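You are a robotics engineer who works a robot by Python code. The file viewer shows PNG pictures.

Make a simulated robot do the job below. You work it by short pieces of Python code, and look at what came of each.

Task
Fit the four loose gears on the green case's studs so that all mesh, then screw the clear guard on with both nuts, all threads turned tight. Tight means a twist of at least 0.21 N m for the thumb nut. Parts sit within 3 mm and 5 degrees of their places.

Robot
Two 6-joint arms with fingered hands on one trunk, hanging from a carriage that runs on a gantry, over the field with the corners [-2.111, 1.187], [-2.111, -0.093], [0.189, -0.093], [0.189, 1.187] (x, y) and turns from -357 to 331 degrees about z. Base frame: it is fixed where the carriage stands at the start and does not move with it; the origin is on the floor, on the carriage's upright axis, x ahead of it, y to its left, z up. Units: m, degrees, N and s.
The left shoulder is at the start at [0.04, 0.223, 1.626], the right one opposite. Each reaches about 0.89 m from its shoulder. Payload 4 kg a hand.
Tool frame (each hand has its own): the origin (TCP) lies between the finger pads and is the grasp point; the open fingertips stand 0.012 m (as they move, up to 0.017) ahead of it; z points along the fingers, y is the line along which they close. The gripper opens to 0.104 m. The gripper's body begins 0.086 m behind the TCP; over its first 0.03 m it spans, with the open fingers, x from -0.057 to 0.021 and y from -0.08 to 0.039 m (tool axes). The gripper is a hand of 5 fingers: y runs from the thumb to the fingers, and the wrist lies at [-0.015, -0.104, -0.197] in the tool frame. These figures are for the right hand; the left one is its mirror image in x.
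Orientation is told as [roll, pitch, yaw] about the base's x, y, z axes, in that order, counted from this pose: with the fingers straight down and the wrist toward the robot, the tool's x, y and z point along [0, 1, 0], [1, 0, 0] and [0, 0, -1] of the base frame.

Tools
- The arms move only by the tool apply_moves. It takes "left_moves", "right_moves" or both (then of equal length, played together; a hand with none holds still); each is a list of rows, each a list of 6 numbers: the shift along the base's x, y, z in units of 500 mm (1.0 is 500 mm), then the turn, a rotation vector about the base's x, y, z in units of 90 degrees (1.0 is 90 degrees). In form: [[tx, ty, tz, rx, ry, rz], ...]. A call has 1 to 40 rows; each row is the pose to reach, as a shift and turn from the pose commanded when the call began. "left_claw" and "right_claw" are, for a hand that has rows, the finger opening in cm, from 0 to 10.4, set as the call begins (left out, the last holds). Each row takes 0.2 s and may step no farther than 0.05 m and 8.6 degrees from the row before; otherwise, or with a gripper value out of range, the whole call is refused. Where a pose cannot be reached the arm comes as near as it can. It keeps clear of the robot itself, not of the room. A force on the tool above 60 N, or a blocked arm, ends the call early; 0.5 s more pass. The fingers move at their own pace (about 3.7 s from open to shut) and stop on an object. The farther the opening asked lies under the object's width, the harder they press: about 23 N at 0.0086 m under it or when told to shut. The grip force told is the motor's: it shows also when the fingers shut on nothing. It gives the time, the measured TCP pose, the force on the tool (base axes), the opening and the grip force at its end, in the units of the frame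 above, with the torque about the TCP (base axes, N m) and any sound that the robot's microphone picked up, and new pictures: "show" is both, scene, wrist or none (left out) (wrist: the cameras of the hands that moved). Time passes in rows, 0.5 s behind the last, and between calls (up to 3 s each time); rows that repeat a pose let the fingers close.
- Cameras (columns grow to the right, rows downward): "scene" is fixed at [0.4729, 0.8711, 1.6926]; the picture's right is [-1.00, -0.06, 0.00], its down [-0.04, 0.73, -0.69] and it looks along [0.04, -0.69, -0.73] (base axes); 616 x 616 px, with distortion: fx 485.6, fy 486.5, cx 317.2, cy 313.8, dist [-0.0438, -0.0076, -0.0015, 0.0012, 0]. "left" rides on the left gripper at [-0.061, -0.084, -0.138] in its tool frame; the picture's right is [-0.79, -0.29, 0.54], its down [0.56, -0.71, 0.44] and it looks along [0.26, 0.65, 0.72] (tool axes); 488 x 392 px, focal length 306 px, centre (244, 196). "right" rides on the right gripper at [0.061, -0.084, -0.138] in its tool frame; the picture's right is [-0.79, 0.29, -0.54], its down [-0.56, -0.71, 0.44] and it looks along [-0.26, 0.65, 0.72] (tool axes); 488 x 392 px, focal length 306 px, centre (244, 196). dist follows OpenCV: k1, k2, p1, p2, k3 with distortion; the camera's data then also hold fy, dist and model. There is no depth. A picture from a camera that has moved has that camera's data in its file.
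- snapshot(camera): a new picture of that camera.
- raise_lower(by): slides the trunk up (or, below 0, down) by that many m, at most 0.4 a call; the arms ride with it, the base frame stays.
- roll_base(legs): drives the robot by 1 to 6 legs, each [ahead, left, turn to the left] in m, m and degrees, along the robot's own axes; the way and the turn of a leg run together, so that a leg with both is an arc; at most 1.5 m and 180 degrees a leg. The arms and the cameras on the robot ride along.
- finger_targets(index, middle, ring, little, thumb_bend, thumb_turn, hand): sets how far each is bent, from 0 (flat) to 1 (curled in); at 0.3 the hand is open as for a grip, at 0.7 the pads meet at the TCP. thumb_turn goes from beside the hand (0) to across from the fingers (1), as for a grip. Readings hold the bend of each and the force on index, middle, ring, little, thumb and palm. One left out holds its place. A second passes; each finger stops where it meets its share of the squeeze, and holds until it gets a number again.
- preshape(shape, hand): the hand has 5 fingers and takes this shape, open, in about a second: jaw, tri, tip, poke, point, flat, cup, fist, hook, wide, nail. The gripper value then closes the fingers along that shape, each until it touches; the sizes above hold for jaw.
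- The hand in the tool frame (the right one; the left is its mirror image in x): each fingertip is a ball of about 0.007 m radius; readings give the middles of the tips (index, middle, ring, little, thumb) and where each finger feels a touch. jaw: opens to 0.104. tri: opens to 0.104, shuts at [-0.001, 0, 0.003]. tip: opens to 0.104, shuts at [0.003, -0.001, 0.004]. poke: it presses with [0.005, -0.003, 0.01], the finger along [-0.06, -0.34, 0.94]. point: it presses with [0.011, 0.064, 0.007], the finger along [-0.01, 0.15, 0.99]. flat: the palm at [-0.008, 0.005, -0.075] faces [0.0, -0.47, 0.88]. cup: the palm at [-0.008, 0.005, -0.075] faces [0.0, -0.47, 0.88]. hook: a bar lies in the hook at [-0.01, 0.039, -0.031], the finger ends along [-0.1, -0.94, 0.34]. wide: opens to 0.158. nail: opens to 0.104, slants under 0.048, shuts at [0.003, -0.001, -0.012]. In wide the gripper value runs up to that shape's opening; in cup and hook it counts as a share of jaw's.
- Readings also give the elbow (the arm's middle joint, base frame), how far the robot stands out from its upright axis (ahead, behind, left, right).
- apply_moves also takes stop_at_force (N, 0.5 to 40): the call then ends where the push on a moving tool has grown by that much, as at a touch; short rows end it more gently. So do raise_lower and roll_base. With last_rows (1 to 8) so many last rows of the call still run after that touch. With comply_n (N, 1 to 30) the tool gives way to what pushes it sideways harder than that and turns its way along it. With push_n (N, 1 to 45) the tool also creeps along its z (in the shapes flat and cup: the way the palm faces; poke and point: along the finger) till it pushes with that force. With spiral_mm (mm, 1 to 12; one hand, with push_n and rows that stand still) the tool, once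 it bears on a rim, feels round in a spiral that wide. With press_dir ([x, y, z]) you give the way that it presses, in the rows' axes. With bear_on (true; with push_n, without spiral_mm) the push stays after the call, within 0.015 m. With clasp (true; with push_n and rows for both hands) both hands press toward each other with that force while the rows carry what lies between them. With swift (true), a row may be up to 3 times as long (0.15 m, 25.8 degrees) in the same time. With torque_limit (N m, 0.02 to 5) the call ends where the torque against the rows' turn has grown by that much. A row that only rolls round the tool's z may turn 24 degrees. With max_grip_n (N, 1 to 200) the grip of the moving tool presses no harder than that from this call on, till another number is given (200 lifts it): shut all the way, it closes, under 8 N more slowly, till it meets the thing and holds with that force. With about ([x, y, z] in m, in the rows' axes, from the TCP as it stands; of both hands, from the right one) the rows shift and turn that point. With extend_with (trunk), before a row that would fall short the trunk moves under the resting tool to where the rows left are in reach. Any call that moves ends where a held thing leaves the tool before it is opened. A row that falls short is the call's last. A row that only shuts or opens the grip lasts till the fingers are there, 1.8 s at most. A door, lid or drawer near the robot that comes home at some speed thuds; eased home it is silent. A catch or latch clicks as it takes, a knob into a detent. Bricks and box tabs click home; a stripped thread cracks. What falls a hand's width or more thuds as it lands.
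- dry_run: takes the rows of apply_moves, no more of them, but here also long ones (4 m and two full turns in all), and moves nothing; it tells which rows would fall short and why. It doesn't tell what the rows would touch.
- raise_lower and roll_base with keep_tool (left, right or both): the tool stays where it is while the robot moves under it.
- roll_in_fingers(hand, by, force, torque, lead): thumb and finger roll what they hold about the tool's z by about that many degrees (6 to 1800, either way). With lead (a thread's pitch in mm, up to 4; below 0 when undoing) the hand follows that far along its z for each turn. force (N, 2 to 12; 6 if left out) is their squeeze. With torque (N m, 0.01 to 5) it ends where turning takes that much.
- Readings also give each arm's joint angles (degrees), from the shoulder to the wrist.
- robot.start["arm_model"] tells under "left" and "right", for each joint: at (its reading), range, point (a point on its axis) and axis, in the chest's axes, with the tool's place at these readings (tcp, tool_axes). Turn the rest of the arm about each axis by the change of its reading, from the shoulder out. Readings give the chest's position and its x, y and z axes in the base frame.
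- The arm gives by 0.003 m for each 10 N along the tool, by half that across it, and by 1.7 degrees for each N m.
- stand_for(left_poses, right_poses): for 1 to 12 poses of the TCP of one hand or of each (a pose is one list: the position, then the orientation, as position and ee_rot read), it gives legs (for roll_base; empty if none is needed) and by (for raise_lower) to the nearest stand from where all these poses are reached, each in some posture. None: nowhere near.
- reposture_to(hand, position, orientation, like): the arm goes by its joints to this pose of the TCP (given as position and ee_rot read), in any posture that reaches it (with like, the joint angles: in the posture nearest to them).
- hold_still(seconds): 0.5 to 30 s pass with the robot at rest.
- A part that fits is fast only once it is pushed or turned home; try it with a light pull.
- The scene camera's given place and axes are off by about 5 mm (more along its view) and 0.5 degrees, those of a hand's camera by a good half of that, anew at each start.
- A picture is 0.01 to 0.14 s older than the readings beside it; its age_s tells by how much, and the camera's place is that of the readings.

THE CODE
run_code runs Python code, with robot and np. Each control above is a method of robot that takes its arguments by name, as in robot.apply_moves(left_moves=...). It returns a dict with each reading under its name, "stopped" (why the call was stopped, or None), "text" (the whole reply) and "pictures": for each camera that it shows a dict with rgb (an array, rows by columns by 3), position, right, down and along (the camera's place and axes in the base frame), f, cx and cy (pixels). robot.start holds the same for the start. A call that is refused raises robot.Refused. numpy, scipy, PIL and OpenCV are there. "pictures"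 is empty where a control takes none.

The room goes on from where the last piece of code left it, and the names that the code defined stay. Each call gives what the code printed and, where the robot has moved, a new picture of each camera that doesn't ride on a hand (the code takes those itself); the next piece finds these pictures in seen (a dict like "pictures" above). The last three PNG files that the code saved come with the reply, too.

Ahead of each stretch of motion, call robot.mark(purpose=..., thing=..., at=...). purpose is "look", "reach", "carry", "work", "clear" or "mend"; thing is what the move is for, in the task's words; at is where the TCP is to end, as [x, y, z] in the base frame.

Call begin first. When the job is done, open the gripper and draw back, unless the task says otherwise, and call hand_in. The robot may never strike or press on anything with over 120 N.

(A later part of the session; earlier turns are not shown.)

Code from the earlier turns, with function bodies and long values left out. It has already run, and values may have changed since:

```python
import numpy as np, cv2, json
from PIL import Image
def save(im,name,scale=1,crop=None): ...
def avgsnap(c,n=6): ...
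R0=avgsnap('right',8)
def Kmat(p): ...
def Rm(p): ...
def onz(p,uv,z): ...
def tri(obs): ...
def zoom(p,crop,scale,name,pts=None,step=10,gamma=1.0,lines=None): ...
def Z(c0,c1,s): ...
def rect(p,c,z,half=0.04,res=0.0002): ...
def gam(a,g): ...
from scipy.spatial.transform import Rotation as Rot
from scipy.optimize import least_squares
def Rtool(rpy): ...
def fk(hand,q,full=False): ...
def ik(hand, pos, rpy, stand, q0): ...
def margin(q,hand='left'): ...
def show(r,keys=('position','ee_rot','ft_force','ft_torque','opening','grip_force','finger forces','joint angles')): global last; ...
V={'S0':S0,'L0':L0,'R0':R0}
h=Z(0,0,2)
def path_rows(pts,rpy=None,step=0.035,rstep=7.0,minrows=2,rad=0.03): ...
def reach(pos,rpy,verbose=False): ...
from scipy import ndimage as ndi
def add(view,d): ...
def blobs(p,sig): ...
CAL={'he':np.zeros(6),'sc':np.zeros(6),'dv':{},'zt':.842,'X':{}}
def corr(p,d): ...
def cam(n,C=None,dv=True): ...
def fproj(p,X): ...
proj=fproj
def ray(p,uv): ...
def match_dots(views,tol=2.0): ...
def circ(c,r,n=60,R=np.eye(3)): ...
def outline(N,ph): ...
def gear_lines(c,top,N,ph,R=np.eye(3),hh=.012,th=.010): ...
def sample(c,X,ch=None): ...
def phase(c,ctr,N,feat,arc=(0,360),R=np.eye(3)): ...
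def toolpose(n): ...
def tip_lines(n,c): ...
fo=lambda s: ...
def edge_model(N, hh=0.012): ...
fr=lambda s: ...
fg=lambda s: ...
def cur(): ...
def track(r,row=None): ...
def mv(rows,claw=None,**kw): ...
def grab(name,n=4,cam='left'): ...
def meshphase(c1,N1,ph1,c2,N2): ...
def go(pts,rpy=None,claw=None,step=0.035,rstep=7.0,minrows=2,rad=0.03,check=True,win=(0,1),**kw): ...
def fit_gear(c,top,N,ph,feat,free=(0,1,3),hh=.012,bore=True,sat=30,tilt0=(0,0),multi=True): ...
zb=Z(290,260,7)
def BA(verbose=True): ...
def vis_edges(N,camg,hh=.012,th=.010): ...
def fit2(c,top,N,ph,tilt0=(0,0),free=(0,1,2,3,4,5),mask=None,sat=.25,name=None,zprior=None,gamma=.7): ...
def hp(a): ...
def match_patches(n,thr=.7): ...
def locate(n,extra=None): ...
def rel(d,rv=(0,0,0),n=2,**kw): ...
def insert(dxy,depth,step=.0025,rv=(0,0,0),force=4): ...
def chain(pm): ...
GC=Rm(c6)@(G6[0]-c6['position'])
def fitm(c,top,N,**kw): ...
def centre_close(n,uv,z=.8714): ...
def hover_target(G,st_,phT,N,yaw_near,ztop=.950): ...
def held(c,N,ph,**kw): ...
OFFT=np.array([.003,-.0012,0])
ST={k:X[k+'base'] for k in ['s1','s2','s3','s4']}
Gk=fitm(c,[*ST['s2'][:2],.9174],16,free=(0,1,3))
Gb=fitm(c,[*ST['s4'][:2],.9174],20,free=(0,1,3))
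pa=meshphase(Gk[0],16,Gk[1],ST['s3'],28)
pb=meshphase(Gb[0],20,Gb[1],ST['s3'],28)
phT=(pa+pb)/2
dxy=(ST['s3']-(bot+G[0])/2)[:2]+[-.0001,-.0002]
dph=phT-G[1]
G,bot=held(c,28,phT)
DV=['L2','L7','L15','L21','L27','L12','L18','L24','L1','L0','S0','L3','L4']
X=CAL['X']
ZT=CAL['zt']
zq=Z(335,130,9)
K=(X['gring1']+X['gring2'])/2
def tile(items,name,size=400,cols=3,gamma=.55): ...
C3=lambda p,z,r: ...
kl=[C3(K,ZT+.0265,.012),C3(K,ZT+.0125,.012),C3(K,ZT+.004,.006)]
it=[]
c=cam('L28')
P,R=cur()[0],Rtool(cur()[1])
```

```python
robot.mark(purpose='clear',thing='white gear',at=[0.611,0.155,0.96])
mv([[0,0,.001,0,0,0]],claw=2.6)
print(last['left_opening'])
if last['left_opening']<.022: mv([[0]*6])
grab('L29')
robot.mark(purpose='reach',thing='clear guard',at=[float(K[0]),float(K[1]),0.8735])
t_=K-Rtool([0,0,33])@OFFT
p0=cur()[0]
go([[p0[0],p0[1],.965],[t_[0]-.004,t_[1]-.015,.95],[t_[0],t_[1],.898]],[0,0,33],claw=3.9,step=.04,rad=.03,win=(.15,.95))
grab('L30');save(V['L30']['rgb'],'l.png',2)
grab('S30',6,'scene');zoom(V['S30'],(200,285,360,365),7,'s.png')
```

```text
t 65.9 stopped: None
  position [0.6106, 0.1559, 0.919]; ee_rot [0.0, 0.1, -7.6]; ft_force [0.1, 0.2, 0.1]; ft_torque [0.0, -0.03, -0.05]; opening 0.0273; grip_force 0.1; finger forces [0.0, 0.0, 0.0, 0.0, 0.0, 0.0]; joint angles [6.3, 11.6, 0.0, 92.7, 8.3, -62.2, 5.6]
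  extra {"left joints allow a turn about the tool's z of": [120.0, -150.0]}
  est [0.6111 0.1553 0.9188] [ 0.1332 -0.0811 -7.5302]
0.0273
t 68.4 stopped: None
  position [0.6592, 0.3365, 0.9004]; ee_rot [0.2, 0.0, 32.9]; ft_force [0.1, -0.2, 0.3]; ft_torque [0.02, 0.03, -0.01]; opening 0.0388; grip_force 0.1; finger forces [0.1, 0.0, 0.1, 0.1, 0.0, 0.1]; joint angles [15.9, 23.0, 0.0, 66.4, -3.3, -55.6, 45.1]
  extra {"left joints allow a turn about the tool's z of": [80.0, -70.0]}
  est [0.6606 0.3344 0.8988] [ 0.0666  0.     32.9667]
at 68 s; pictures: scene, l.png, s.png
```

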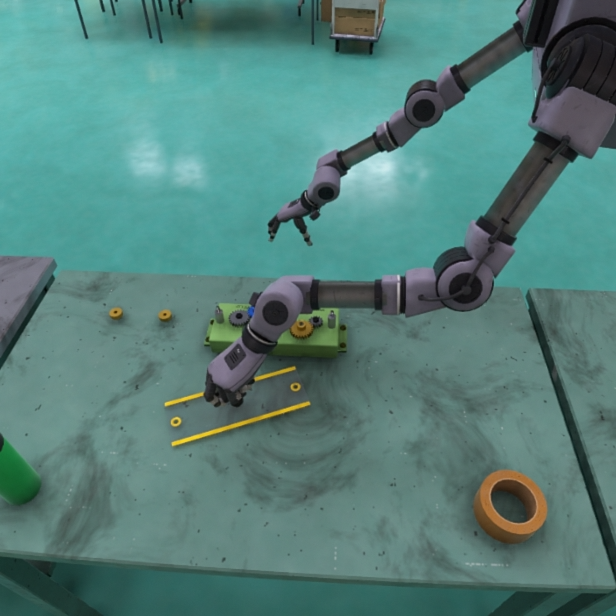

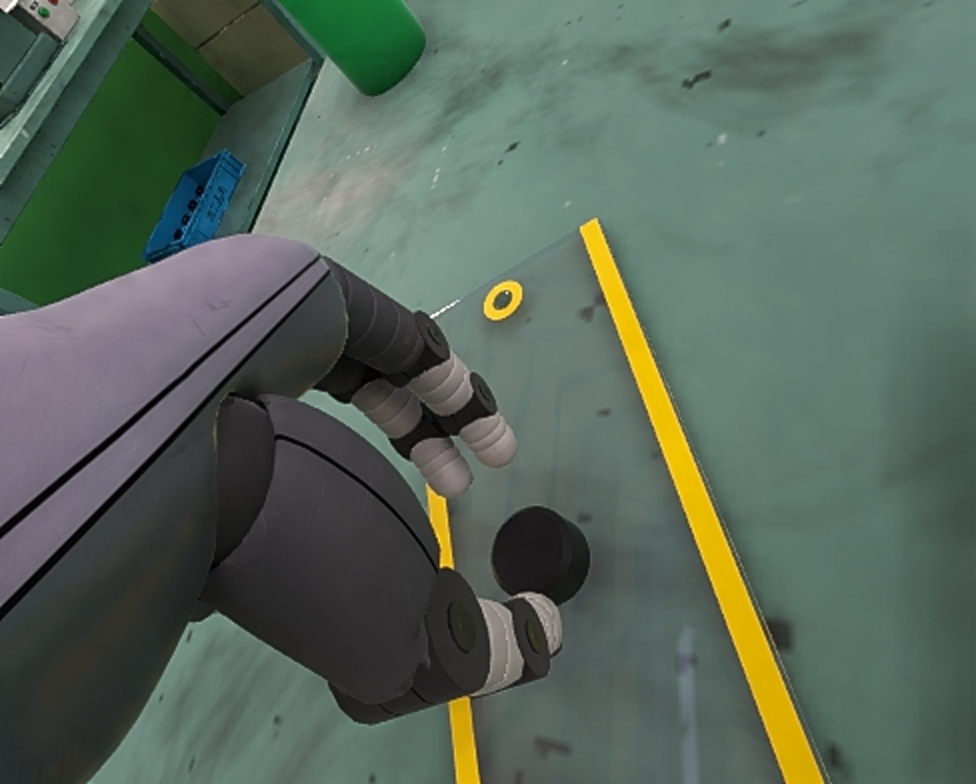

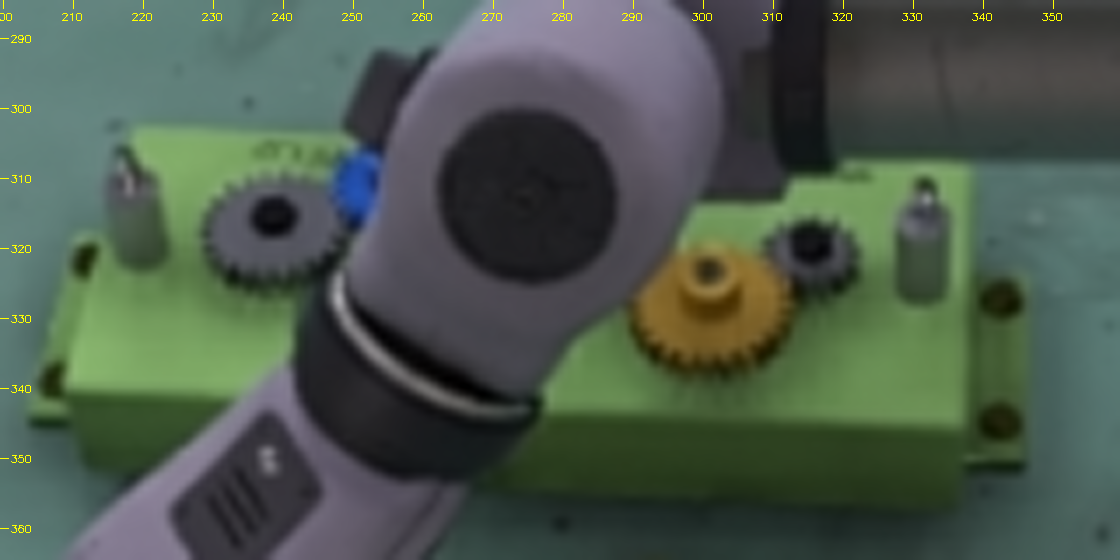

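```python
add('L30',dict(gring2=h(503,300.5)))
c=locate('L30')
fy=lambda im:np.clip(im[...,0]-im[...,2],-20,200)
def guard_pts(dim):
    L,a,b,ro,ri,s=dim;P=[];Nn=[];w=[]
    for sg in (1,-1):
        for x in np.linspace(-L+.003,L-.003,50):
            P+=[[x,sg*a,0],[x,sg*b,0]];Nn+=[[0,-sg,0],[0,sg,0]]
        for y in np.linspace(a+.001,b-.001,6):
            P+=[[L,sg*y,0],[-L,sg*y,0]];Nn+=[[1,0,0],[-1,0,0]]
        for t in np.linspace(0,2*np.pi,24,endpoint=False):
            e=np.array([np.cos(t),np.sin(t),0]);P+=[e*ro+[sg*s,0,0],e*ri+[sg*s,0,0]];Nn+=[e,-e]
    return np.array(P,float),np.array(Nn,float)
def edge_search(c,im,Pw,Nw,rng=3,thr=25):
    uv=proj(c,Pw);T_=np.cross(Nw,[0,0,1.]);tt=proj(c,Pw+T_*1e-4)-uv;n=np.c_[tt[:,1],-tt[:,0]];n/=np.linalg.norm(n,axis=1,keepdims=True)
    n*=np.sign(((proj(c,Pw+Nw*1e-4)-uv)*n).sum(1))[:,None]
    s=np.arange(-rng,rng+.01,.1);q=uv[:,None]+n[:,None]*s[None,:,None]
    pr=ndi.map_coordinates(im,[q[...,1],q[...,0]],order=3,mode='nearest');g=-ndi.gaussian_filter1d(pr,3,axis=1,order=1)*10
    j=g.argmax(1);ok=(g.max(1)>thr)&(j>2)&(j<len(s)-3)&(uv[:,0]>3)&(uv[:,0]<im.shape[1]-4)&(uv[:,1]>3)&(uv[:,1]<im.shape[0]-4)&((Pw-c['position'])@c['along']>.03)
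    return ok,uv+n*s[j][:,None],n
def gpose(x): return x[:3]*1e-3,Rot.from_euler('xyz',x[3:6],degrees=True).as_matrix()
def fit_guard(cams,x0,dim,free_dim=False,prior=(5,5,5,3,3,3),wts=None,knob=None):
    x=np.r_[x0,np.array(dim)*1e3];xi=x.copy();sg=np.r_[prior,[3 if free_dim else 1e-3]*6];wts=wts or [1]*len(cams)
    for rng in (4,2.5,1.5,1.5):
        P,Nn=guard_pts(x[6:]*1e-3);t,R=gpose(x)
        E=[edge_search(c,fy(np.asarray(c['rgb'],float)),t+P@R.T,Nn@R.T,rng) for c in cams]
        def f(x):
            P,Nn=guard_pts(x[6:]*1e-3);t,R=gpose(x)
            r=[((proj(c,t+P[ok]@R.T)-q[ok])*n[ok]).sum(1)/.3*w for c,(ok,q,n),w in zip(cams,E,wts)]
            if knob is not None: r.append((t+R@knob[0]-knob[1])/.0001)
            return np.concatenate(r+[(x-xi)/sg])
        s=least_squares(f,x,loss='soft_l1');x=s.x
    print('guard fit pts',[int(e[0].sum()) for e in E],'rms',round(np.sqrt(np.mean(s.fun**2))*.3,2))
    return x[:6],x[6:]*1e-3
Rg=Rot.from_euler('z',22.88,degrees=True).as_matrix()
for uv in [h(580,228),h(597,218)]: print(Rg.T@(onz(c,uv,K[2])-K))
xg,DIM=fit_guard([c,cam('L12'),cam('L24'),cam('L0'),cam('L18')],np.r_[K*1e3,0,0,22.88],[.1385,.036,.044,.0105,.005,.124],True);print(xg,DIM)
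kl=[C3(K,.8772,.0115),C3(K,.8757,.013),C3(K,.8645,.013)]
zoom(c,(200,200,330,330),6,'a.png',lines=[proj(c,l) for l in kl],gamma=.5)
Kp=np.r_[xg[:2]*1e-3,.8733]
d=Kp-Rm(c).T@GC-c['position'];print(d)
assert np.abs(d[:2]).max()<.008
p0=cur()[0]
go([p0+[d[0],d[1],d[2]*.4],p0+d],[0,0,33],step=.008,stop_at_force=5,check=False)
grab('L31');c=locate('L31');zoom(c,(175,190,335,335),5,'l.png',gamma=.5,lines=[proj(c,l) for l in kl],pts=[(243,267)])
print(Kp-Rm(c).T@GC-c['position'])
```

```text
locate L30 case pts 1 dots 11 med 0.32 max 0.9 [-0.591  -1.4723  1.0286] [-0.032   0.0601  0.0029]
[ 0.1391 -0.0431  0.    ]
[ 0.139  -0.0513  0.    ]
guard fit pts [146, 247, 301, 300, 201] rms 0.21
[658.8553 335.3166 854.2945  -0.0099   0.0093  22.8631] [0.1393 0.0429 0.0511 0.0101 0.0048 0.1241]
[ 0.0004 -0.0015 -0.025 ]
t 69.9 stopped: None
  position [0.6595, 0.3335, 0.8734]; ee_rot [0.3, 0.0, 32.9]; ft_force [0.6, 0.2, 0.3]; ft_torque [0.01, 0.02, 0.02]; opening 0.0388; grip_force 0.0; finger forces [0.1, 0.0, 0.0, 0.1, 0.0, 0.0]; joint angles [17.2, 21.5, 0.0, 60.1, -5.5, -50.5, 45.9]
  extra {"left joints allow a turn about the tool's z of": [70.0, -60.0]}
  est [0.6606 0.3331 0.8737] [ 0.079   0.     32.9737]
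locate L31 case pts 0 dots 6 med 0.17 max 0.66 [ 0.0449 -0.5495  1.2516] [-0.0976  0.045  -0.0176]
[0.0006 0.0004 0.0011]
at 70 s; pictures: scene, a.png, l.png
```

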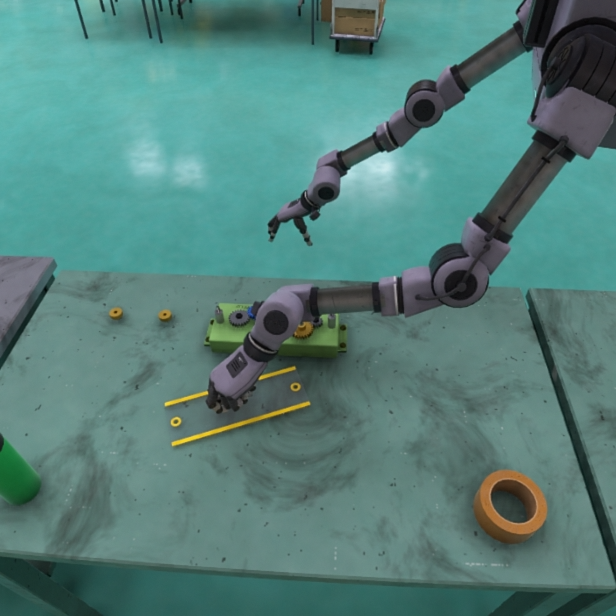

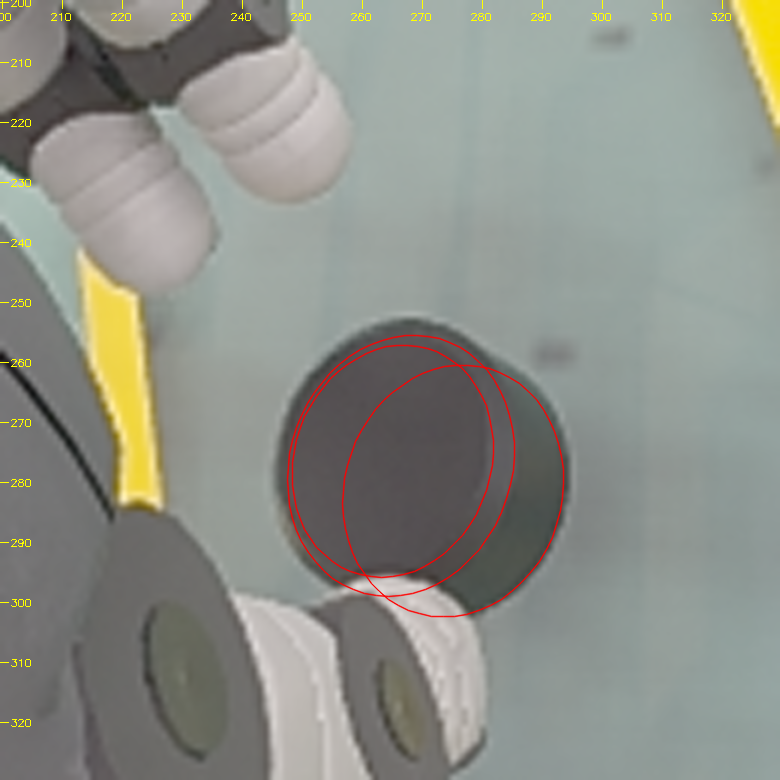

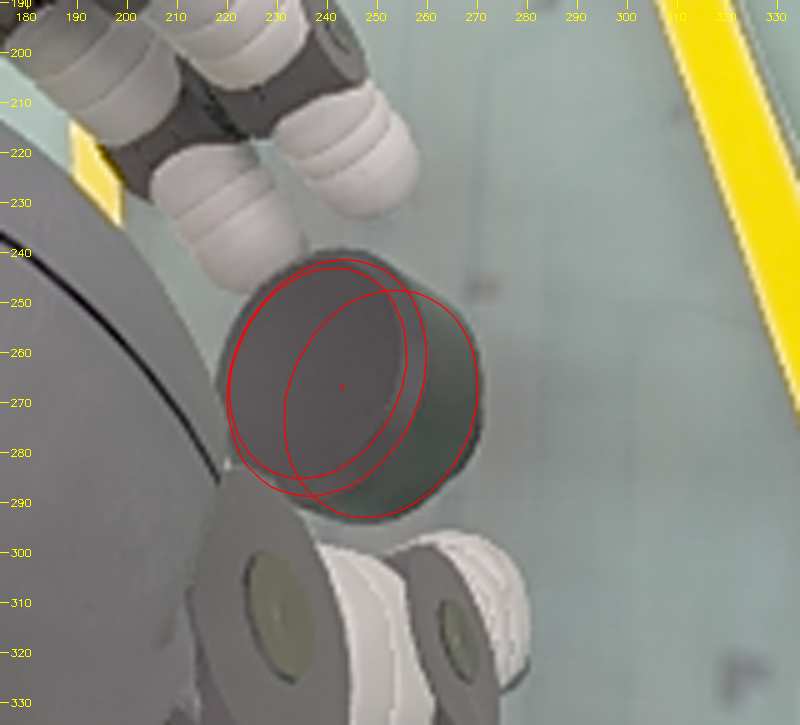

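```python
mv([[.001,.0008,.0016,0,0,0]]*8,claw=0,max_grip_n=20);print(last['left_fingertips'])
grab('L32');c=locate('L32')
xg2,_=fit_guard([c],xg,DIM,prior=(5,5,.1,.05,.05,3));print(xg2)
assert last['left_grip_force']>9 and last['left_opening']>.014
t,R=gpose(xg2);KC=Rm(c)@(t+R@[0,0,.016]-c['position'])
P1=np.array([.4753,.1468]);P2=np.array([.7232,.1472]);PM=(P1+P2)/2;PA=np.degrees(np.arctan2(*(P2-P1)[::-1]))
p0,e0=cur();dy=PA-xg2[5]
tgt=np.r_[PM,.952]-Rot.from_euler('z',dy,degrees=True).apply(t-p0);print(tgt,dy)
robot.mark(purpose='carry',thing='clear guard',at=[float(tgt[0]),float(tgt[1]),0.948])
go([[p0[0],p0[1],.99],[tgt[0]+.003,tgt[1]+.01,.992],tgt],[e0[0],e0[1],e0[2]+dy],step=.028,rad=.04,win=(.15,.9))
grab('L33');grab('S33',6,'scene');save(V['L33']['rgb'],'l.png',2);zoom(V['S33'],(190,270,360,365),7,'s.png')
```

```text
t 72.0 stopped: None
  position [0.6604, 0.3333, 0.873]; ee_rot [0.3, 0.0, 32.9]; ft_force [0.1, 0.1, 0.3]; ft_torque [-0.04, -0.03, -0.02]; opening 0.0194; grip_force 14.4; finger forces [6.1, 7.1, 0.0, 0.0, 12.8, 0.0]; joint angles [17.4, 21.5, 0.0, 59.9, -5.5, -50.5, 45.8]
  extra {'left_mean force': [0.07, -0.12, 0.17], 'left_touch': [[-0.0054, 0.0107, 0.004], [0.0082, 0.0115, 0.004], None, None, [0.0015, -0.0152, 0.0029]], 'right_mean force': [-0.02, 0.1, -0.2], "left joints allow a turn about the tool's z of": [80.0, -60.0]}
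  est [0.661  0.3334 0.8742] [ 0.1277  0.     32.9574]
[[-0.0066, 0.0146, 0.0045], [0.0098, 0.0156, 0.0038], [0.0273, -0.0055, -0.0623], [0.0421, -0.0079, -0.0686], [0.0011, -0.0197, 0.0028]]
locate L32 case pts 0 dots 7 med 0.3 max 0.57 [ 0.4594 -0.0218  0.3214] [-0.0253  0.1028 -0.0366]
guard fit pts [140] rms 0.12
[658.8808 335.3311 854.3107   0.0066   0.0068  22.9996]
[0.6004 0.1444 0.9718] -22.90712884037282
t 75.4 stopped: None
  position [0.6011, 0.1441, 0.9699]; ee_rot [0.0, -0.1, 10.2]; ft_force [-0.7, 0.5, -2.3]; ft_torque [0.0, 0.01, -0.01]; opening 0.0184; grip_force 19.8; finger forces [8.5, 9.9, 0.0, 0.0, 17.8, 0.1]; joint angles [7.3, 5.0, 0.0, 100.2, -9.4, -73.1, 23.1]
  extra {'left_touch': [[-0.0041, 0.0122, 0.0039], [0.0084, 0.0113, 0.0038], None, None, [0.0008, -0.014, 0.0027]], "left joints allow a turn about the tool's z of": [130.0, -110.0]}
  est [0.6007 0.1443 0.9712] [ 0.0826 -0.0353 10.1032]
at 75 s; pictures: scene, l.png, s.png
```

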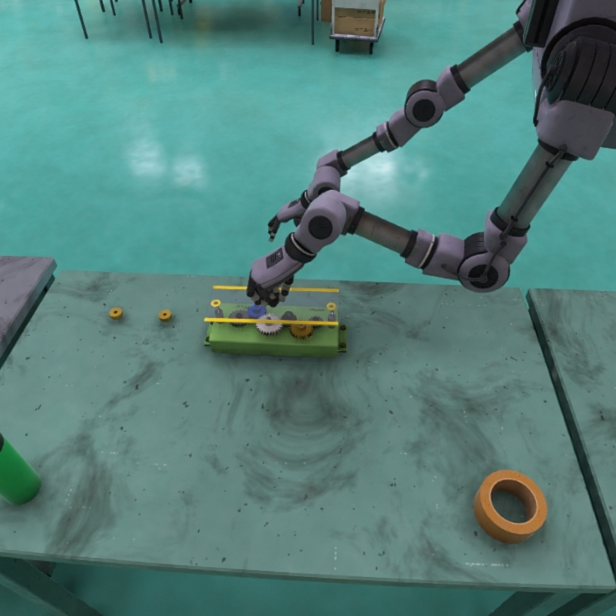

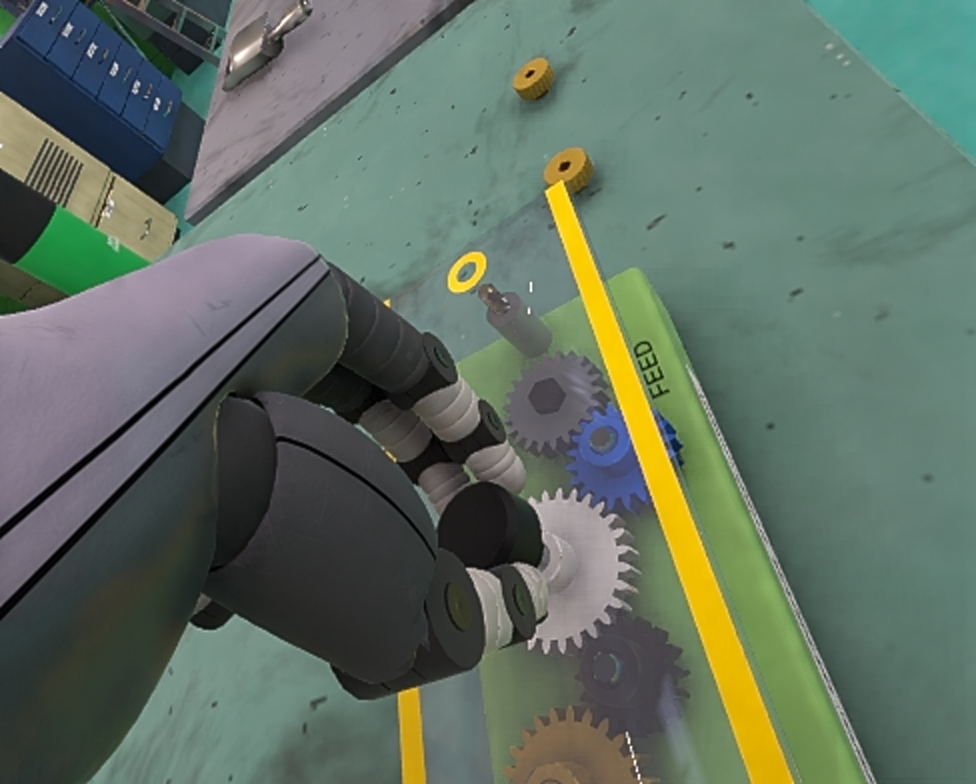

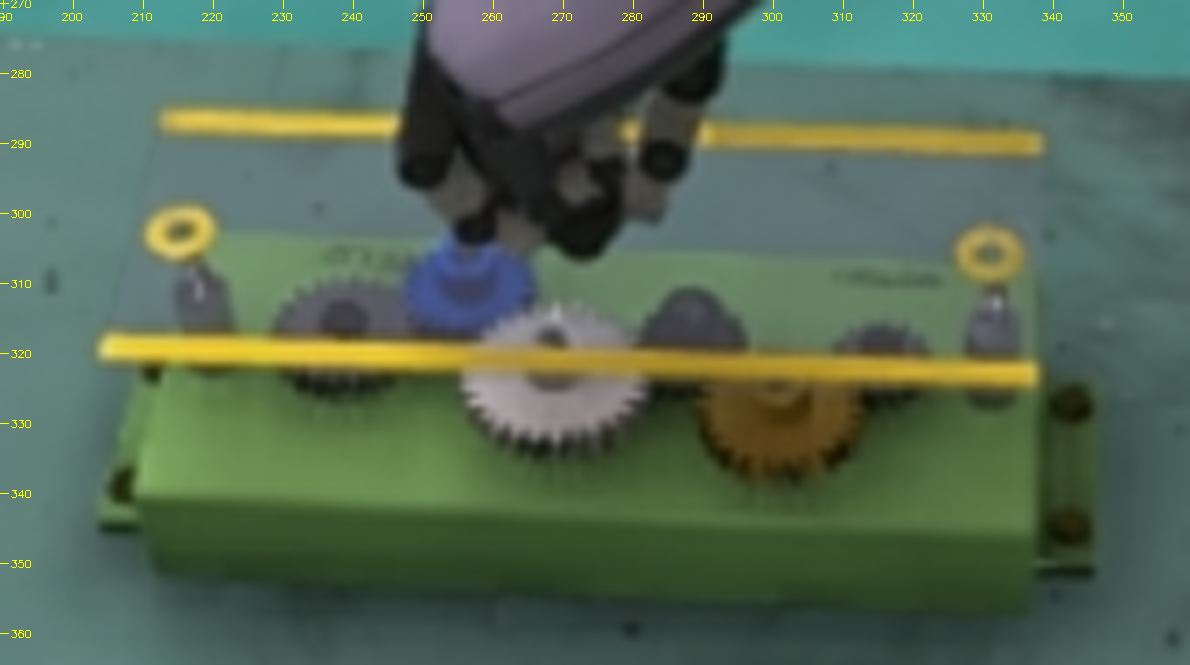

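```python
def guard_now(n,sn,x0=None):
    c=locate(n)
    if x0 is None: x0=np.r_[(c['position']+Rm(c).T@KC-[0,0,.016])*1e3,0,0,PA]
    for cams in ([c],[c,cam(sn)]):
        x,_=fit_guard(cams,x0,DIM);t,R=gpose(x)
        r1=t+R@[-DIM[5],0,0];r2=t+R@[DIM[5],0,0]
        print(x,'ring1',(r1[:2]-P1)*1e3,round(r1[2],4),'ring2',(r2[:2]-P2)*1e3,round(r2[2],4))
    pl=[C3(p,.9388,.003) for p in (P1,P2)]+[C3(p,.9230,.009) for p in (P1,P2)]+[circ(r,.01,R=R) for r in (r1,r2)]
    tile([(c,np.r_[P2,.935],.025,pl),(cam(sn),np.r_[P2,.935],.025,pl),(cam(sn),np.r_[P1,.935],.025,pl)],'g.png',gamma=.8)
    return x
def tile(items,name,size=400,cols=3,gamma=.55):
    ims=[]
    for c_,ctr,half,lines in items:
        u,v=np.round(proj(c_,ctr)[0]).astype(int);k=int(half/np.linalg.norm(ctr-c_['position'])*c_['f']*1.2)+2
        a=np.pad(c_['rgb'],((200,200),(200,200),(0,0)))[v-k+200:v+k+200,u-k+200:u+k+200];s=size/(2*k)
        a=np.ascontiguousarray(np.clip(cv2.resize(gam(a,gamma),(size,size),interpolation=cv2.INTER_CUBIC),0,255).astype(np.uint8))
        for l in lines: cv2.polylines(a,[np.round((proj(c_,l)-[u-k,v-k]+.5)*s-.5).astype(np.int32)],False,(255,0,0),1,cv2.LINE_AA)
        ims.append(a)
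    while len(ims)%cols: ims.append(ims[0]*0)
    save(np.vstack([np.hstack(ims[i:i+cols]) for i in range(0,len(ims),cols)]),name)
x=guard_now('L33','S33')
```

```text
locate L33 case pts 1 dots 31 med 0.09 max 0.67 [-0.5164  0.0642 -0.1822] [0.0374 0.0103 0.0466]
guard fit pts [140] rms 0.21
[601.4201 146.5618 951.0936  -2.0813   0.39     0.6373] ring1 [ 1.9994 -1.619 ] 0.9519 ring2 [2.3407 0.7425] 0.9502
guard fit pts [140, 288] rms 0.25
[601.1437 146.4866 951.2874  -2.2436   0.39     0.6307] ring1 [ 1.7228 -1.6797] 0.9521 ring2 [2.0645 0.653 ] 0.9504
at 75 s; pictures: g.png
```

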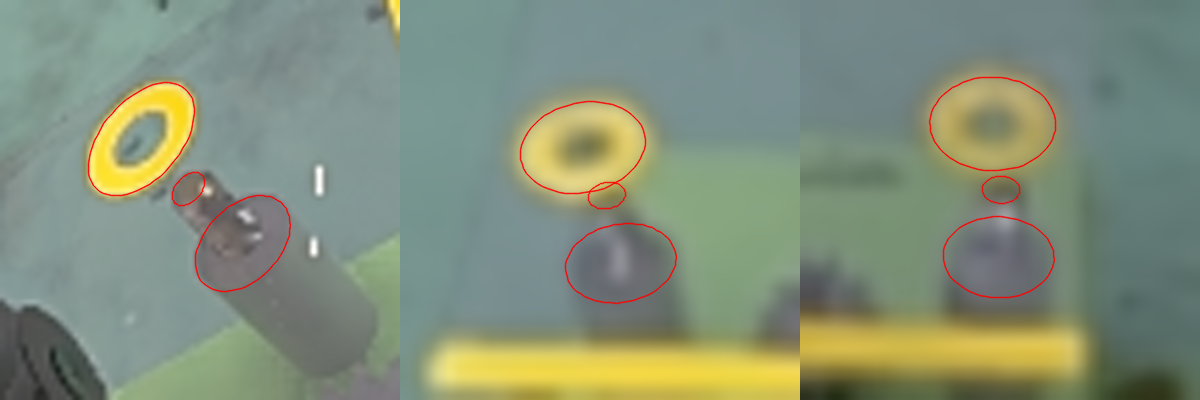

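```python
def guard_corr(x,z):
    t,R=gpose(x);dR=Rot.from_euler('z',PA,degrees=True)*Rot.from_matrix(R).inv();p0=cur()[0]
    d=np.r_[PM,z]-dR.apply(t-p0)-p0
    return d,np.degrees(dR.as_rotvec())
d,rv=guard_corr(x,.9455);print(d,rv)
rel(d,rv,3,stop_at_force=4)
grab('L34');grab('S34',6,'scene');x=guard_now('L34','S34')
```

```text
[-0.002  -0.0003 -0.0059] [ 2.2461 -0.3758 -0.5458]
t 76.4 stopped: None
  position [0.5995, 0.1437, 0.9659]; ee_rot [1.9, -0.8, 9.7]; ft_force [-0.3, -0.5, -3.0]; ft_torque [-0.01, 0.01, -0.02]; opening 0.0184; grip_force 19.2; finger forces [8.6, 9.8, 0.1, 0.0, 18.0, 0.0]; joint angles [6.7, 3.7, 0.0, 99.5, -11.9, -71.8, 22.2]
  extra {'left_touch': [[-0.004, 0.0118, 0.0045], [0.0076, 0.012, 0.0043], None, None, [0.0005, -0.0137, 0.0028]], "left joints allow a turn about the tool's z of": [130.0, -110.0]}
  est [0.5989 0.144  0.9654] [ 2.1414 -0.7919  9.5849]
locate L34 case pts 1 dots 28 med 0.07 max 0.45 [ 0.3473 -0.0512  0.1297] [ 0.0338  0.0662 -0.0627]
guard fit pts [141] rms 0.22
[599.266  146.1819 945.8558  -0.2828   0.096    0.1803] ring1 [-0.1644 -1.0088] 0.9461 ring2 [ 0.1964 -0.6274] 0.9456
guard fit pts [141, 278] rms 0.26
[598.8452 146.0604 946.1655  -0.4997   0.1044   0.1723] ring1 [-0.5853 -1.1129] 0.9464 ring2 [-0.2244 -0.7663] 0.9459
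at 76 s; pictures: scene, g.png
```

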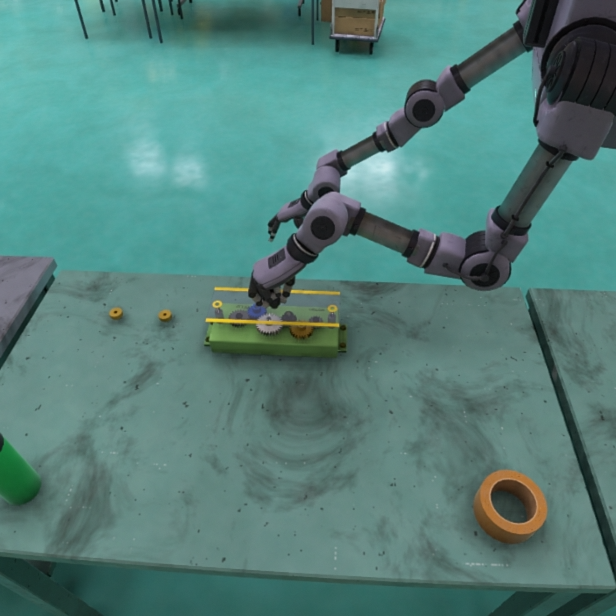

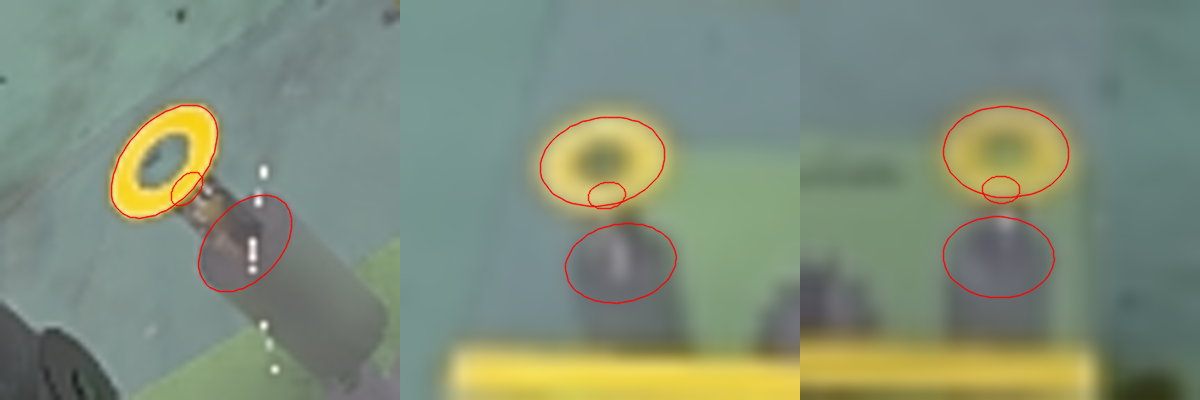

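```python
insert([.0001,.0008],.009,step=.002,rv=(.2,-.1,-.08),force=4)
grab('L35');grab('S35',4,'scene');x=guard_now('L35','S35')
if abs(x[4])<.6 and x[2]<938.5:
    insert([0,0],x[2]*1e-3-.9268,step=.002,force=5)
    grab('L36');grab('S36',4,'scene');x=guard_now('L36','S36')
    save(V['L36']['rgb'],'l.png',2)
```

```text
t 77.9 stopped: None
  position [0.5978, 0.1435, 0.9572]; ee_rot [2.4, -0.8, 9.8]; ft_force [-0.1, -0.2, -2.5]; ft_torque [0.03, 0.0, -0.02]; opening 0.0183; grip_force 19.9; finger forces [8.9, 10.1, 0.1, 0.1, 17.8, 0.1]; joint angles [6.4, 3.5, 0.0, 98.2, -12.7, -70.2, 22.4]
  extra {'left_touch': [[-0.0037, 0.0119, 0.0039], [0.0077, 0.0124, 0.0046], None, None, [0.0012, -0.0147, 0.0034]], "left joints allow a turn about the tool's z of": [130.0, -120.0]}
  est [0.5987 0.1445 0.9566] [ 2.3397 -0.8957  9.5696]
locate L35 case pts 1 dots 27 med 0.09 max 0.63 [0.2112 0.656  0.658 ] [-0.0352  0.0007  0.0555]
guard fit pts [141] rms 0.21
[599.236  147.3044 937.0836   0.0593   0.0305   0.0348] ring1 [-0.1952  0.4291] 0.9371 ring2 [0.1672 0.1797] 0.937
guard fit pts [141, 275] rms 0.27
[598.5832 147.1506 937.473   -0.1723  -0.0011   0.0211] ring1 [-0.848  0.305] 0.9375 ring2 [-0.4856 -0.0037] 0.9375
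t 79.4 stopped: None
  position [0.6004, 0.1443, 0.9478]; ee_rot [2.3, -0.9, 9.7]; ft_force [0.4, -1.4, 0.7]; ft_torque [-0.03, -0.01, -0.01]; opening 0.0183; grip_force 20.7; finger forces [9.3, 9.6, 0.0, 0.0, 18.5, 0.0]; joint angles [6.1, 3.6, 0.0, 96.7, -12.8, -68.4, 22.8]
  extra {'left_touch': [[-0.0053, 0.0117, 0.0041], [0.0079, 0.0119, 0.0042], None, None, [0.0009, -0.0145, 0.0025]], "left joints allow a turn about the tool's z of": [140.0, -130.0]}
  est [0.599  0.1444 0.9463] [ 2.3319 -0.8965  9.5954]
locate L36 case pts 0 dots 32 med 0.1 max 0.61 [-0.563  -0.1241 -1.0965] [0.1302 0.067  0.0575]
guard fit pts [132] rms 0.22
[599.0682 147.5921 927.9729   0.2278  -0.0457   0.0202] ring1 [-0.363   0.7483] 0.9279 ring2 [-0.0006  0.4359] 0.9281
guard fit pts [132, 255] rms 0.28
[598.8111 147.4798 928.2602  -0.0053   0.0005   0.0185] ring1 [-0.6201  0.6398] 0.9283 ring2 [-0.2577  0.3198] 0.9283
at 79 s; pictures: scene, g.png, l.png
```

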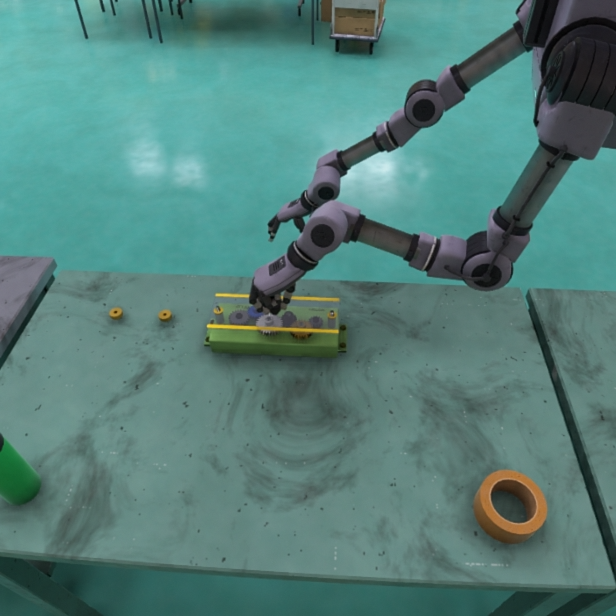

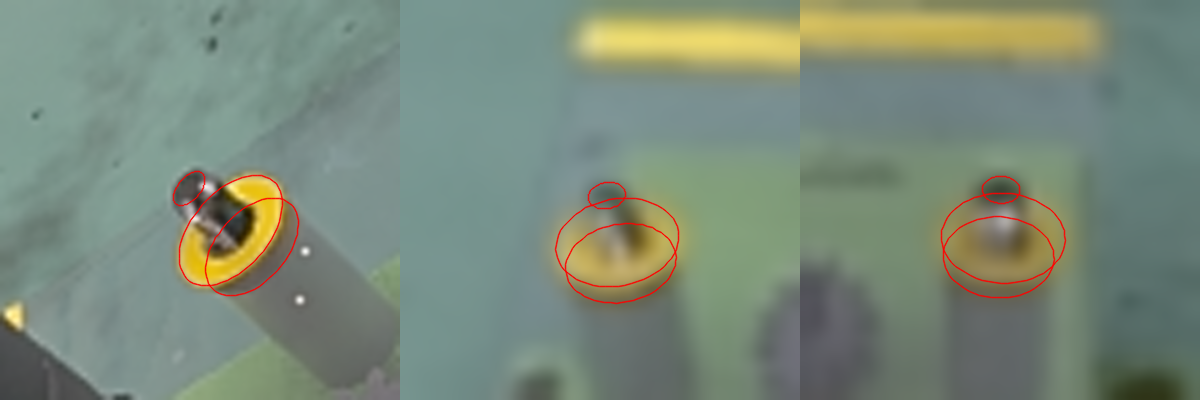

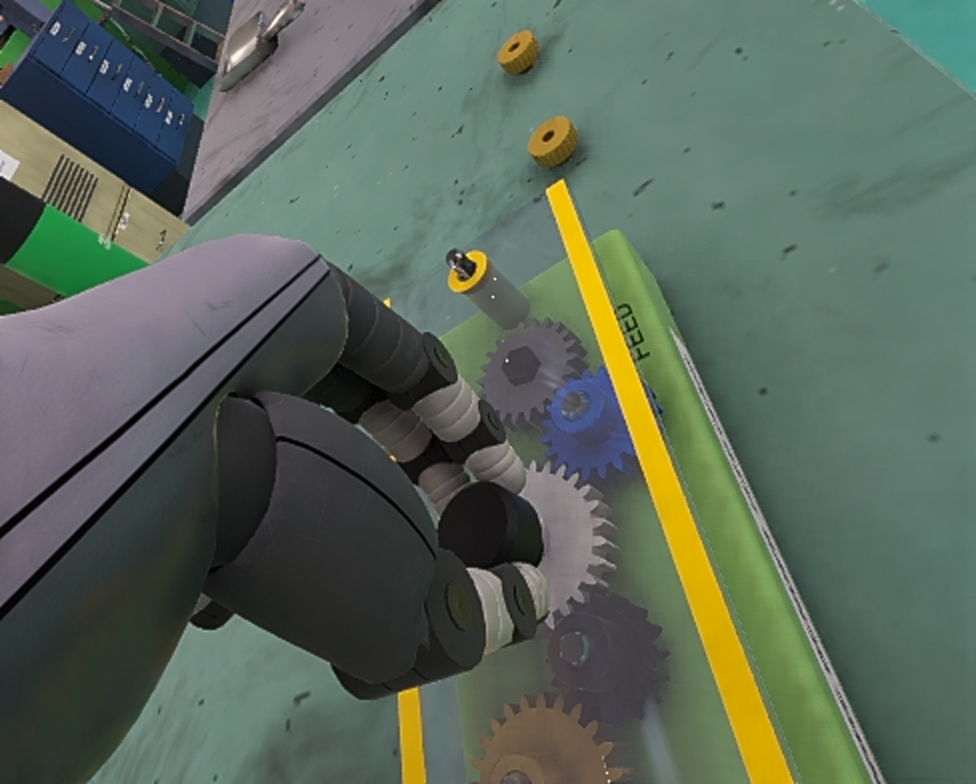

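```python
print('chair',onz(R0,h(645,95),.08),onz(R0,h(672,157),.03))
print(last['chest position'],last['robot x, y, heading'])
TG=[('n2',[.9855,.109,.866]),('n1',[.8666,.109,.866]),('p2',[.723,.147,.95]),('p1',[.4753,.147,.95])]
q0=last['left_joint angles']
for stand in [(.17,-.08,1.426,-25),(.18,-.03,1.426,-35),(.18,-.08,1.426,-35),(.18,0,1.426,-45),(.16,-.08,1.36,-20),(.18,-.08,1.36,-12)]:
    print(stand)
    for k,p in TG:
        o=[]
        for y in [-50,-25,0,25]:
            q,e=ik('left',p,[0,0,y],stand,q0);o.append((np.round(q[[0,1,3,4,5,6]]).astype(int).tolist(),round(e)))
        print('  ',k,o)
```

```text
chair [ 3.5502 -0.57    0.08  ] [ 3.3651 -0.8241  0.03  ]
[0.0274, -0.0777, 1.4258] [0.0302, -0.0769, -12.4]
(0.17, -0.08, 1.426, -25)
   n2 [([49, 24, 19, 51, -40, -68], 49), ([48, 21, 16, 37, -29, -37], 30), ([48, 17, 11, 2, -22, 14], 22), ([49, 15, 5, -33, -25, 68], 27)]
   n1 [([24, 27, 56, 53, -56, -50], 0), ([17, 23, 65, 30, -48, -13], 0), ([16, 18, 65, 3, -47, 24], 0), ([19, 13, 59, -18, -55, 56], 0)]
   p2 [([-18, 51, 108, 57, -48, -15], 0), ([-20, 42, 112, 28, -51, 18], 0), ([-16, 30, 112, 6, -64, 41], 0), ([-10, 20, 108, -11, -77, 58], 0)]
   p1 [([-66, 48, 133, 5, -27, 22], 9), ([-64, 31, 134, -9, -35, 38], 0), ([-57, 10, 135, -20, -48, 44], 0), ([-50, -5, 133, -33, -60, 57], 0)]
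(0.18, -0.03, 1.426, -35)
   n2 [([44, 31, 20, 58, -44, -65], 21), ([45, 28, 17, 42, -33, -33], 1), ([35, 23, 30, 5, -34, 23], 0), ([44, 20, 13, -23, -35, 66], 0)]
   n1 [([7, 35, 72, 55, -50, -34], 0), ([3, 30, 77, 27, -45, 5], 0), ([4, 24, 76, 1, -50, 39], 0), ([9, 18, 71, -15, -61, 65], 0)]
   p2 [([-42, 65, 114, 36, -25, 21], 0), ([-37, 52, 117, 13, -43, 48], 0), ([-29, 37, 118, 0, -63, 61], 0), ([-19, 24, 115, -12, -81, 72], 0)]
   p1 [([-66, 26, 138, 3, -36, 11], 15), ([-66, 12, 136, -15, -37, 31], 2), ([-61, -5, 135, -29, -44, 46], 0), ([-55, -17, 133, -43, -56, 62], 0)]
(0.18, -0.08, 1.426, -35)
   n2 [([42, 35, 20, 63, -45, -69], 25), ([42, 32, 18, 49, -34, -39], 4), ([33, 28, 31, 14, -33, 17], 0), ([39, 24, 20, -15, -36, 59], 0)]
   n1 [([4, 41, 70, 64, -48, -39], 0), ([-1, 36, 77, 35, -41, 3], 0), ([0, 30, 77, 8, -47, 40], 0), ([4, 24, 73, -9, -59, 66], 0)]
   p2 [([-56, 78, 98, -22, 2, 87], 7), ([-59, 78, 107, -17, -23, 102], 3), ([-42, 54, 116, 1, -52, 80], 0), ([-29, 38, 116, -4, -76, 83], 0)]
   p1 [([-66, 29, 135, -2, -40, 16], 47), ([-66, 18, 134, -19, -43, 40], 32), ([-66, 10, 133, -32, -47, 63], 12), ([-62, 0, 133, -38, -57, 77], 0)]
(0.18, 0, 1.426, -45)
   n2 [([37, 40, 21, 68, -46, -64], 5), ([20, 37, 46, 41, -37, -9], 0), ([19, 32, 47, 10, -40, 36], 0), ([25, 28, 39, -10, -49, 67], 0)]
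   n1 [([-9, 45, 80, 59, -38, -20], 0), ([-11, 39, 83, 25, -39, 24], 0), ([-8, 32, 82, 2, -50, 55], 0), ([-2, 27, 78, -10, -65, 77], 0)]
   p2 [([-61, 77, 103, -31, -12, 102], 22), ([-64, 76, 114, -21, -36, 111], 7), ([-46, 51, 121, -5, -60, 90], 0), ([-32, 35, 120, -8, -83, 92], 0)]
   p1 [([-66, 12, 139, -4, -42, 10], 31), ([-66, -1, 137, -21, -41, 32], 18), ([-66, -10, 134, -38, -42, 57], 0), ([-59, -20, 133, -48, -55, 73], 0)]
(0.16, -0.08, 1.36, -20)
   n2 [([56, 20, 18, 44, -46, -65], 42), ([56, 17, 16, 30, -36, -34], 23), ([56, 13, 11, 0, -29, 12], 14), ([57, 10, 5, -31, -32, 60], 19)]
   n1 [([30, 23, 62, 46, -66, -46], 0), ([23, 20, 71, 26, -59, -13], 0), ([22, 14, 71, 2, -58, 18], 0), ([25, 9, 65, -18, -63, 48], 0)]
   p2 [([-6, 48, 112, 57, -63, -15], 0), ([-8, 39, 117, 32, -67, 13], 0), ([-4, 26, 117, 9, -78, 31], 0), ([1, 14, 112, -12, -88, 46], 0)]
   p1 [([-66, 62, 143, -3, -37, 37], 23), ([-66, 52, 144, -12, -44, 55], 2), ([-51, 11, 144, -14, -58, 35], 16), ([-40, -12, 144, -31, -73, 36], 1)]
(0.18, -0.08, 1.36, -12)
   n2 [([58, 11, 17, 39, -44, -65], 47), ([58, 8, 15, 24, -34, -33], 28), ([58, 5, 10, -7, -27, 14], 21), ([58, 3, 4, -37, -31, 62], 26)]
   n1 [([35, 14, 57, 39, -68, -50], 0), ([28, 10, 67, 20, -60, -19], 0), ([26, 4, 67, -4, -57, 12], 0), ([29, 0, 61, -25, -61, 44], 0)]
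   p2 [([6, 29, 110, 48, -80, -25], 0), ([3, 21, 115, 26, -79, -3], 0), ([3, 10, 114, 1, -81, 15], 0), ([7, 1, 109, -21, -85, 33], 0)]
   p1 [([-62, 69, 143, 10, -32, 29], 1), ([-66, 65, 143, -9, -38, 61], 18), ([-39, -9, 144, -13, -67, 6], 19), ([-36, -23, 144, -30, -70, 19], 2)]
at 79 s; pictures: none, as the robot has not moved
```

```python
robot.mark(purpose='clear',thing='clear guard',at=[0.70,0.135,0.995])
mv([[0]*6],claw=3.8)
assert last['left_opening']>.03
p0=cur()[0]
go([[p0[0],p0[1],.993],[.71,.135,.995]],[0,0,3],step=.04,rad=.02,win=(.3,1))
robot.mark(purpose='reach',thing='far thumb nut',at=[0.9855,0.109,0.864])
def leg_to(x,y,hd):
    bx,by,bh=last['robot x, y, heading'];th=np.radians(hd-bh)
    d=Rot.from_euler('z',-bh,degrees=True).apply([x-bx,y-by,0])
    d=Rot.from_euler('z',-th/2).apply(d)/np.sinc(th/2/np.pi)
    return [float(d[0]),float(d[1]),float(hd-bh)]
lg=leg_to(.178,-.02,-38);print(lg)
r=robot.roll_base(legs=[lg],keep_tool='left');show(r);track(r);print(r['robot x, y, heading'],r['right_position'])
print(reach([.9855,.112,.864],[0,0,0]),reach([.9855,.112,.864],[0,0,-15]))
grab('L37');save(V['L37']['rgb'],'l.png',2)
```

```text
t 80.9 stopped: None
  position [0.5989, 0.1446, 0.9454]; ee_rot [2.4, -0.9, 9.7]; ft_force [-1.0, -0.1, 0.8]; ft_torque [0.01, 0.02, -0.02]; opening 0.0383; grip_force 0.1; finger forces [0.0, 0.0, 0.0, 0.1, 0.1, 0.0]; joint angles [6.1, 3.5, 0.0, 96.5, -12.9, -68.3, 22.9]
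  extra {'left_mean force': [-0.09, 0.05, 0.71], 'right_mean force': [0.03, 0.29, 0.04], "left joints allow a turn about the tool's z of": [140.0, -130.0]}
  est [0.599  0.1445 0.9461] [ 2.3441 -0.8972  9.6141]
t 82.4 stopped: None
  position [0.7087, 0.1353, 0.9967]; ee_rot [0.0, 0.2, 2.9]; ft_force [0.0, -0.4, 0.5]; ft_torque [0.03, -0.01, 0.0]; opening 0.0383; grip_force 0.1; finger forces [0.1, 0.1, 0.1, 0.0, 0.0, 0.0]; joint angles [25.9, 7.3, 0.0, 79.3, -2.0, -69.5, 14.1]
  extra {"left joints allow a turn about the tool's z of": [90.0, -100.0]}
  est [0.7097 0.1351 0.9954] [-0.      0.0451  2.9774]
[0.11042281382087954, 0.11537212189536405, -25.6]
t 86.6 stopped: None
  position [0.7068, 0.1348, 0.997]; ee_rot [0.1, -0.3, 3.0]; ft_force [0.8, -0.6, 0.0]; ft_torque [0.02, -0.01, 0.01]; opening 0.0383; grip_force 0.2; finger forces [0.0, 0.1, 0.0, 0.0, 0.0, 0.1]; joint angles [-33.8, 44.7, 0.0, 127.7, 0.3, -72.1, 73.1]
[0.1702, -0.0276, -37.5] [0.6093, -0.471, 0.7819]
True True
at 87 s; pictures: scene, l.png
```

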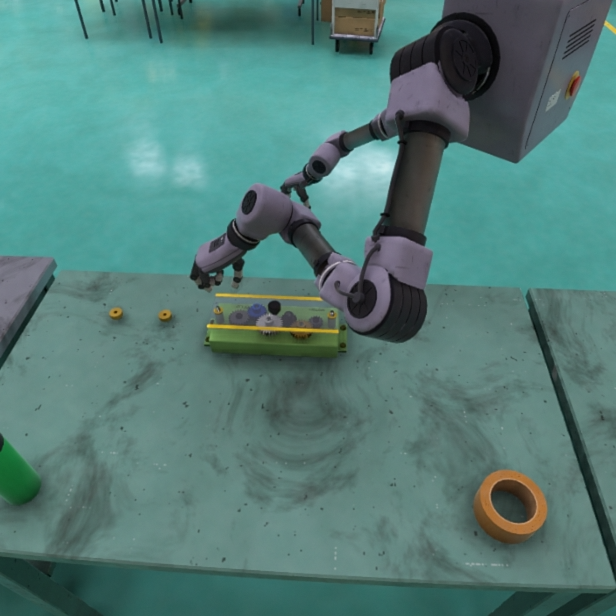

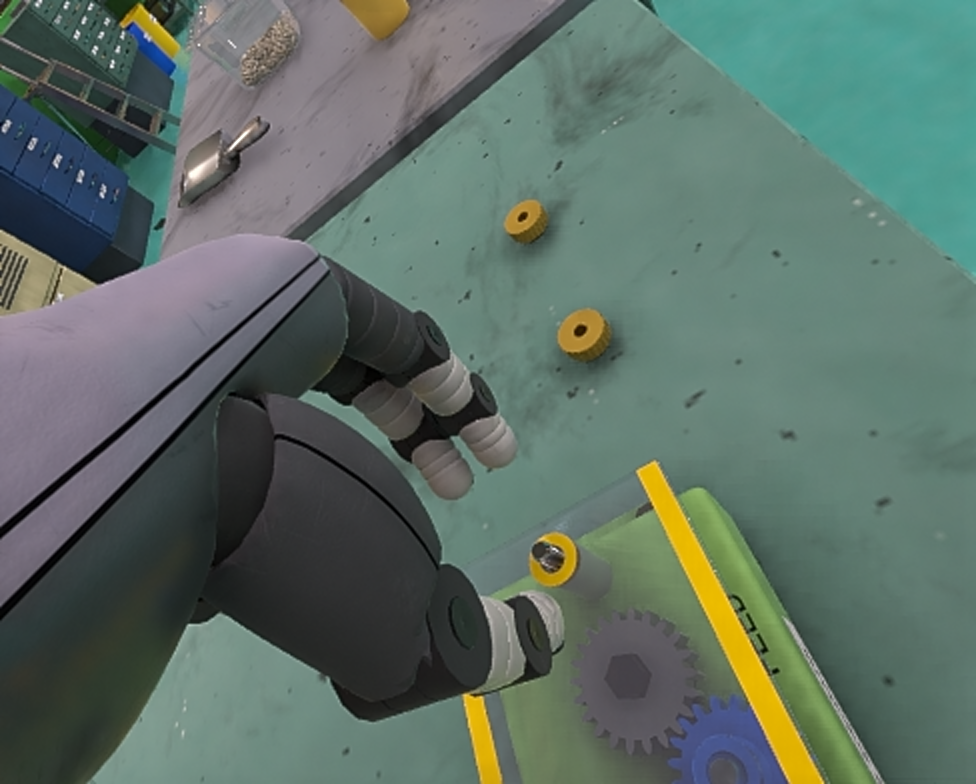

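```python
add('L37',dict(nut1=h(580.5,330),nut2=h(522.5,216)))
c=locate('L37')
zoom(c,(255,255,315,305),14,'a.png',lines=[proj(c,l) for l in [C3(P2,.9388,.003),C3(P2,.928,.010)]],gamma=.8)
r=robot.preshape(shape='tip',hand='left');show(r);track(r,[0]*6);print(r['left_fingertips'])
n2=X['nut2'];t_=n2-Rtool([0,0,0])@np.array([-.0028,0,0])
go([[.80,.128,.985],[t_[0]-.005,t_[1],.93],[t_[0],t_[1],.888]],[0,0,0],claw=4.2,step=.036,rad=.04)
grab('L38');save(V['L38']['rgb'],'l.png',2);print(last['left_fingertips'])
```

```text
locate L37 case pts 2 dots 35 med 0.15 max 0.65 [-1.5151  1.5471  0.3544] [0.053  0.0276 0.0709]
t 87.5 stopped: None
  position [0.7068, 0.1344, 0.9969]; ee_rot [0.1, -0.3, 3.0]; ft_force [0.0, -0.6, 0.0]; ft_torque [0.02, 0.03, 0.04]; opening 0.1001; grip_force 0.0; finger forces [0.1, 0.0, 0.0, 0.1, 0.0, 0.1]; joint angles [-33.8, 44.7, 0.0, 127.7, 0.3, -72.1, 73.1]
[[-0.0107, 0.0574, 0.003], [0.0106, -0.0042, -0.0428], [0.0264, -0.0068, -0.055], [0.0417, -0.0089, -0.0608], [0.0002, -0.0586, 0.0014]]
t 90.4 stopped: None
  position [0.985, 0.1117, 0.8876]; ee_rot [-0.1, -0.2, -0.1]; ft_force [-0.2, 0.1, 0.5]; ft_torque [-0.01, -0.02, -0.01]; opening 0.0435; grip_force 0.1; finger forces [0.0, 0.1, 0.0, 0.0, 0.0, 0.1]; joint angles [29.4, 27.0, 0.0, 41.6, 8.7, -40.2, 25.5]
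  extra {"left joints allow a turn about the tool's z of": [30.0, -40.0]}
  est [0.9852 0.1119 0.8878] [-0.0521 -0.1042 -0.0521]
[[-0.0077, 0.0272, 0.0039], [0.0097, -0.0044, -0.0474], [0.0266, -0.0073, -0.0563], [0.0417, -0.0089, -0.0608], [0.0005, -0.0292, 0.0032]]
at 90 s; pictures: scene, a.png, l.png
```

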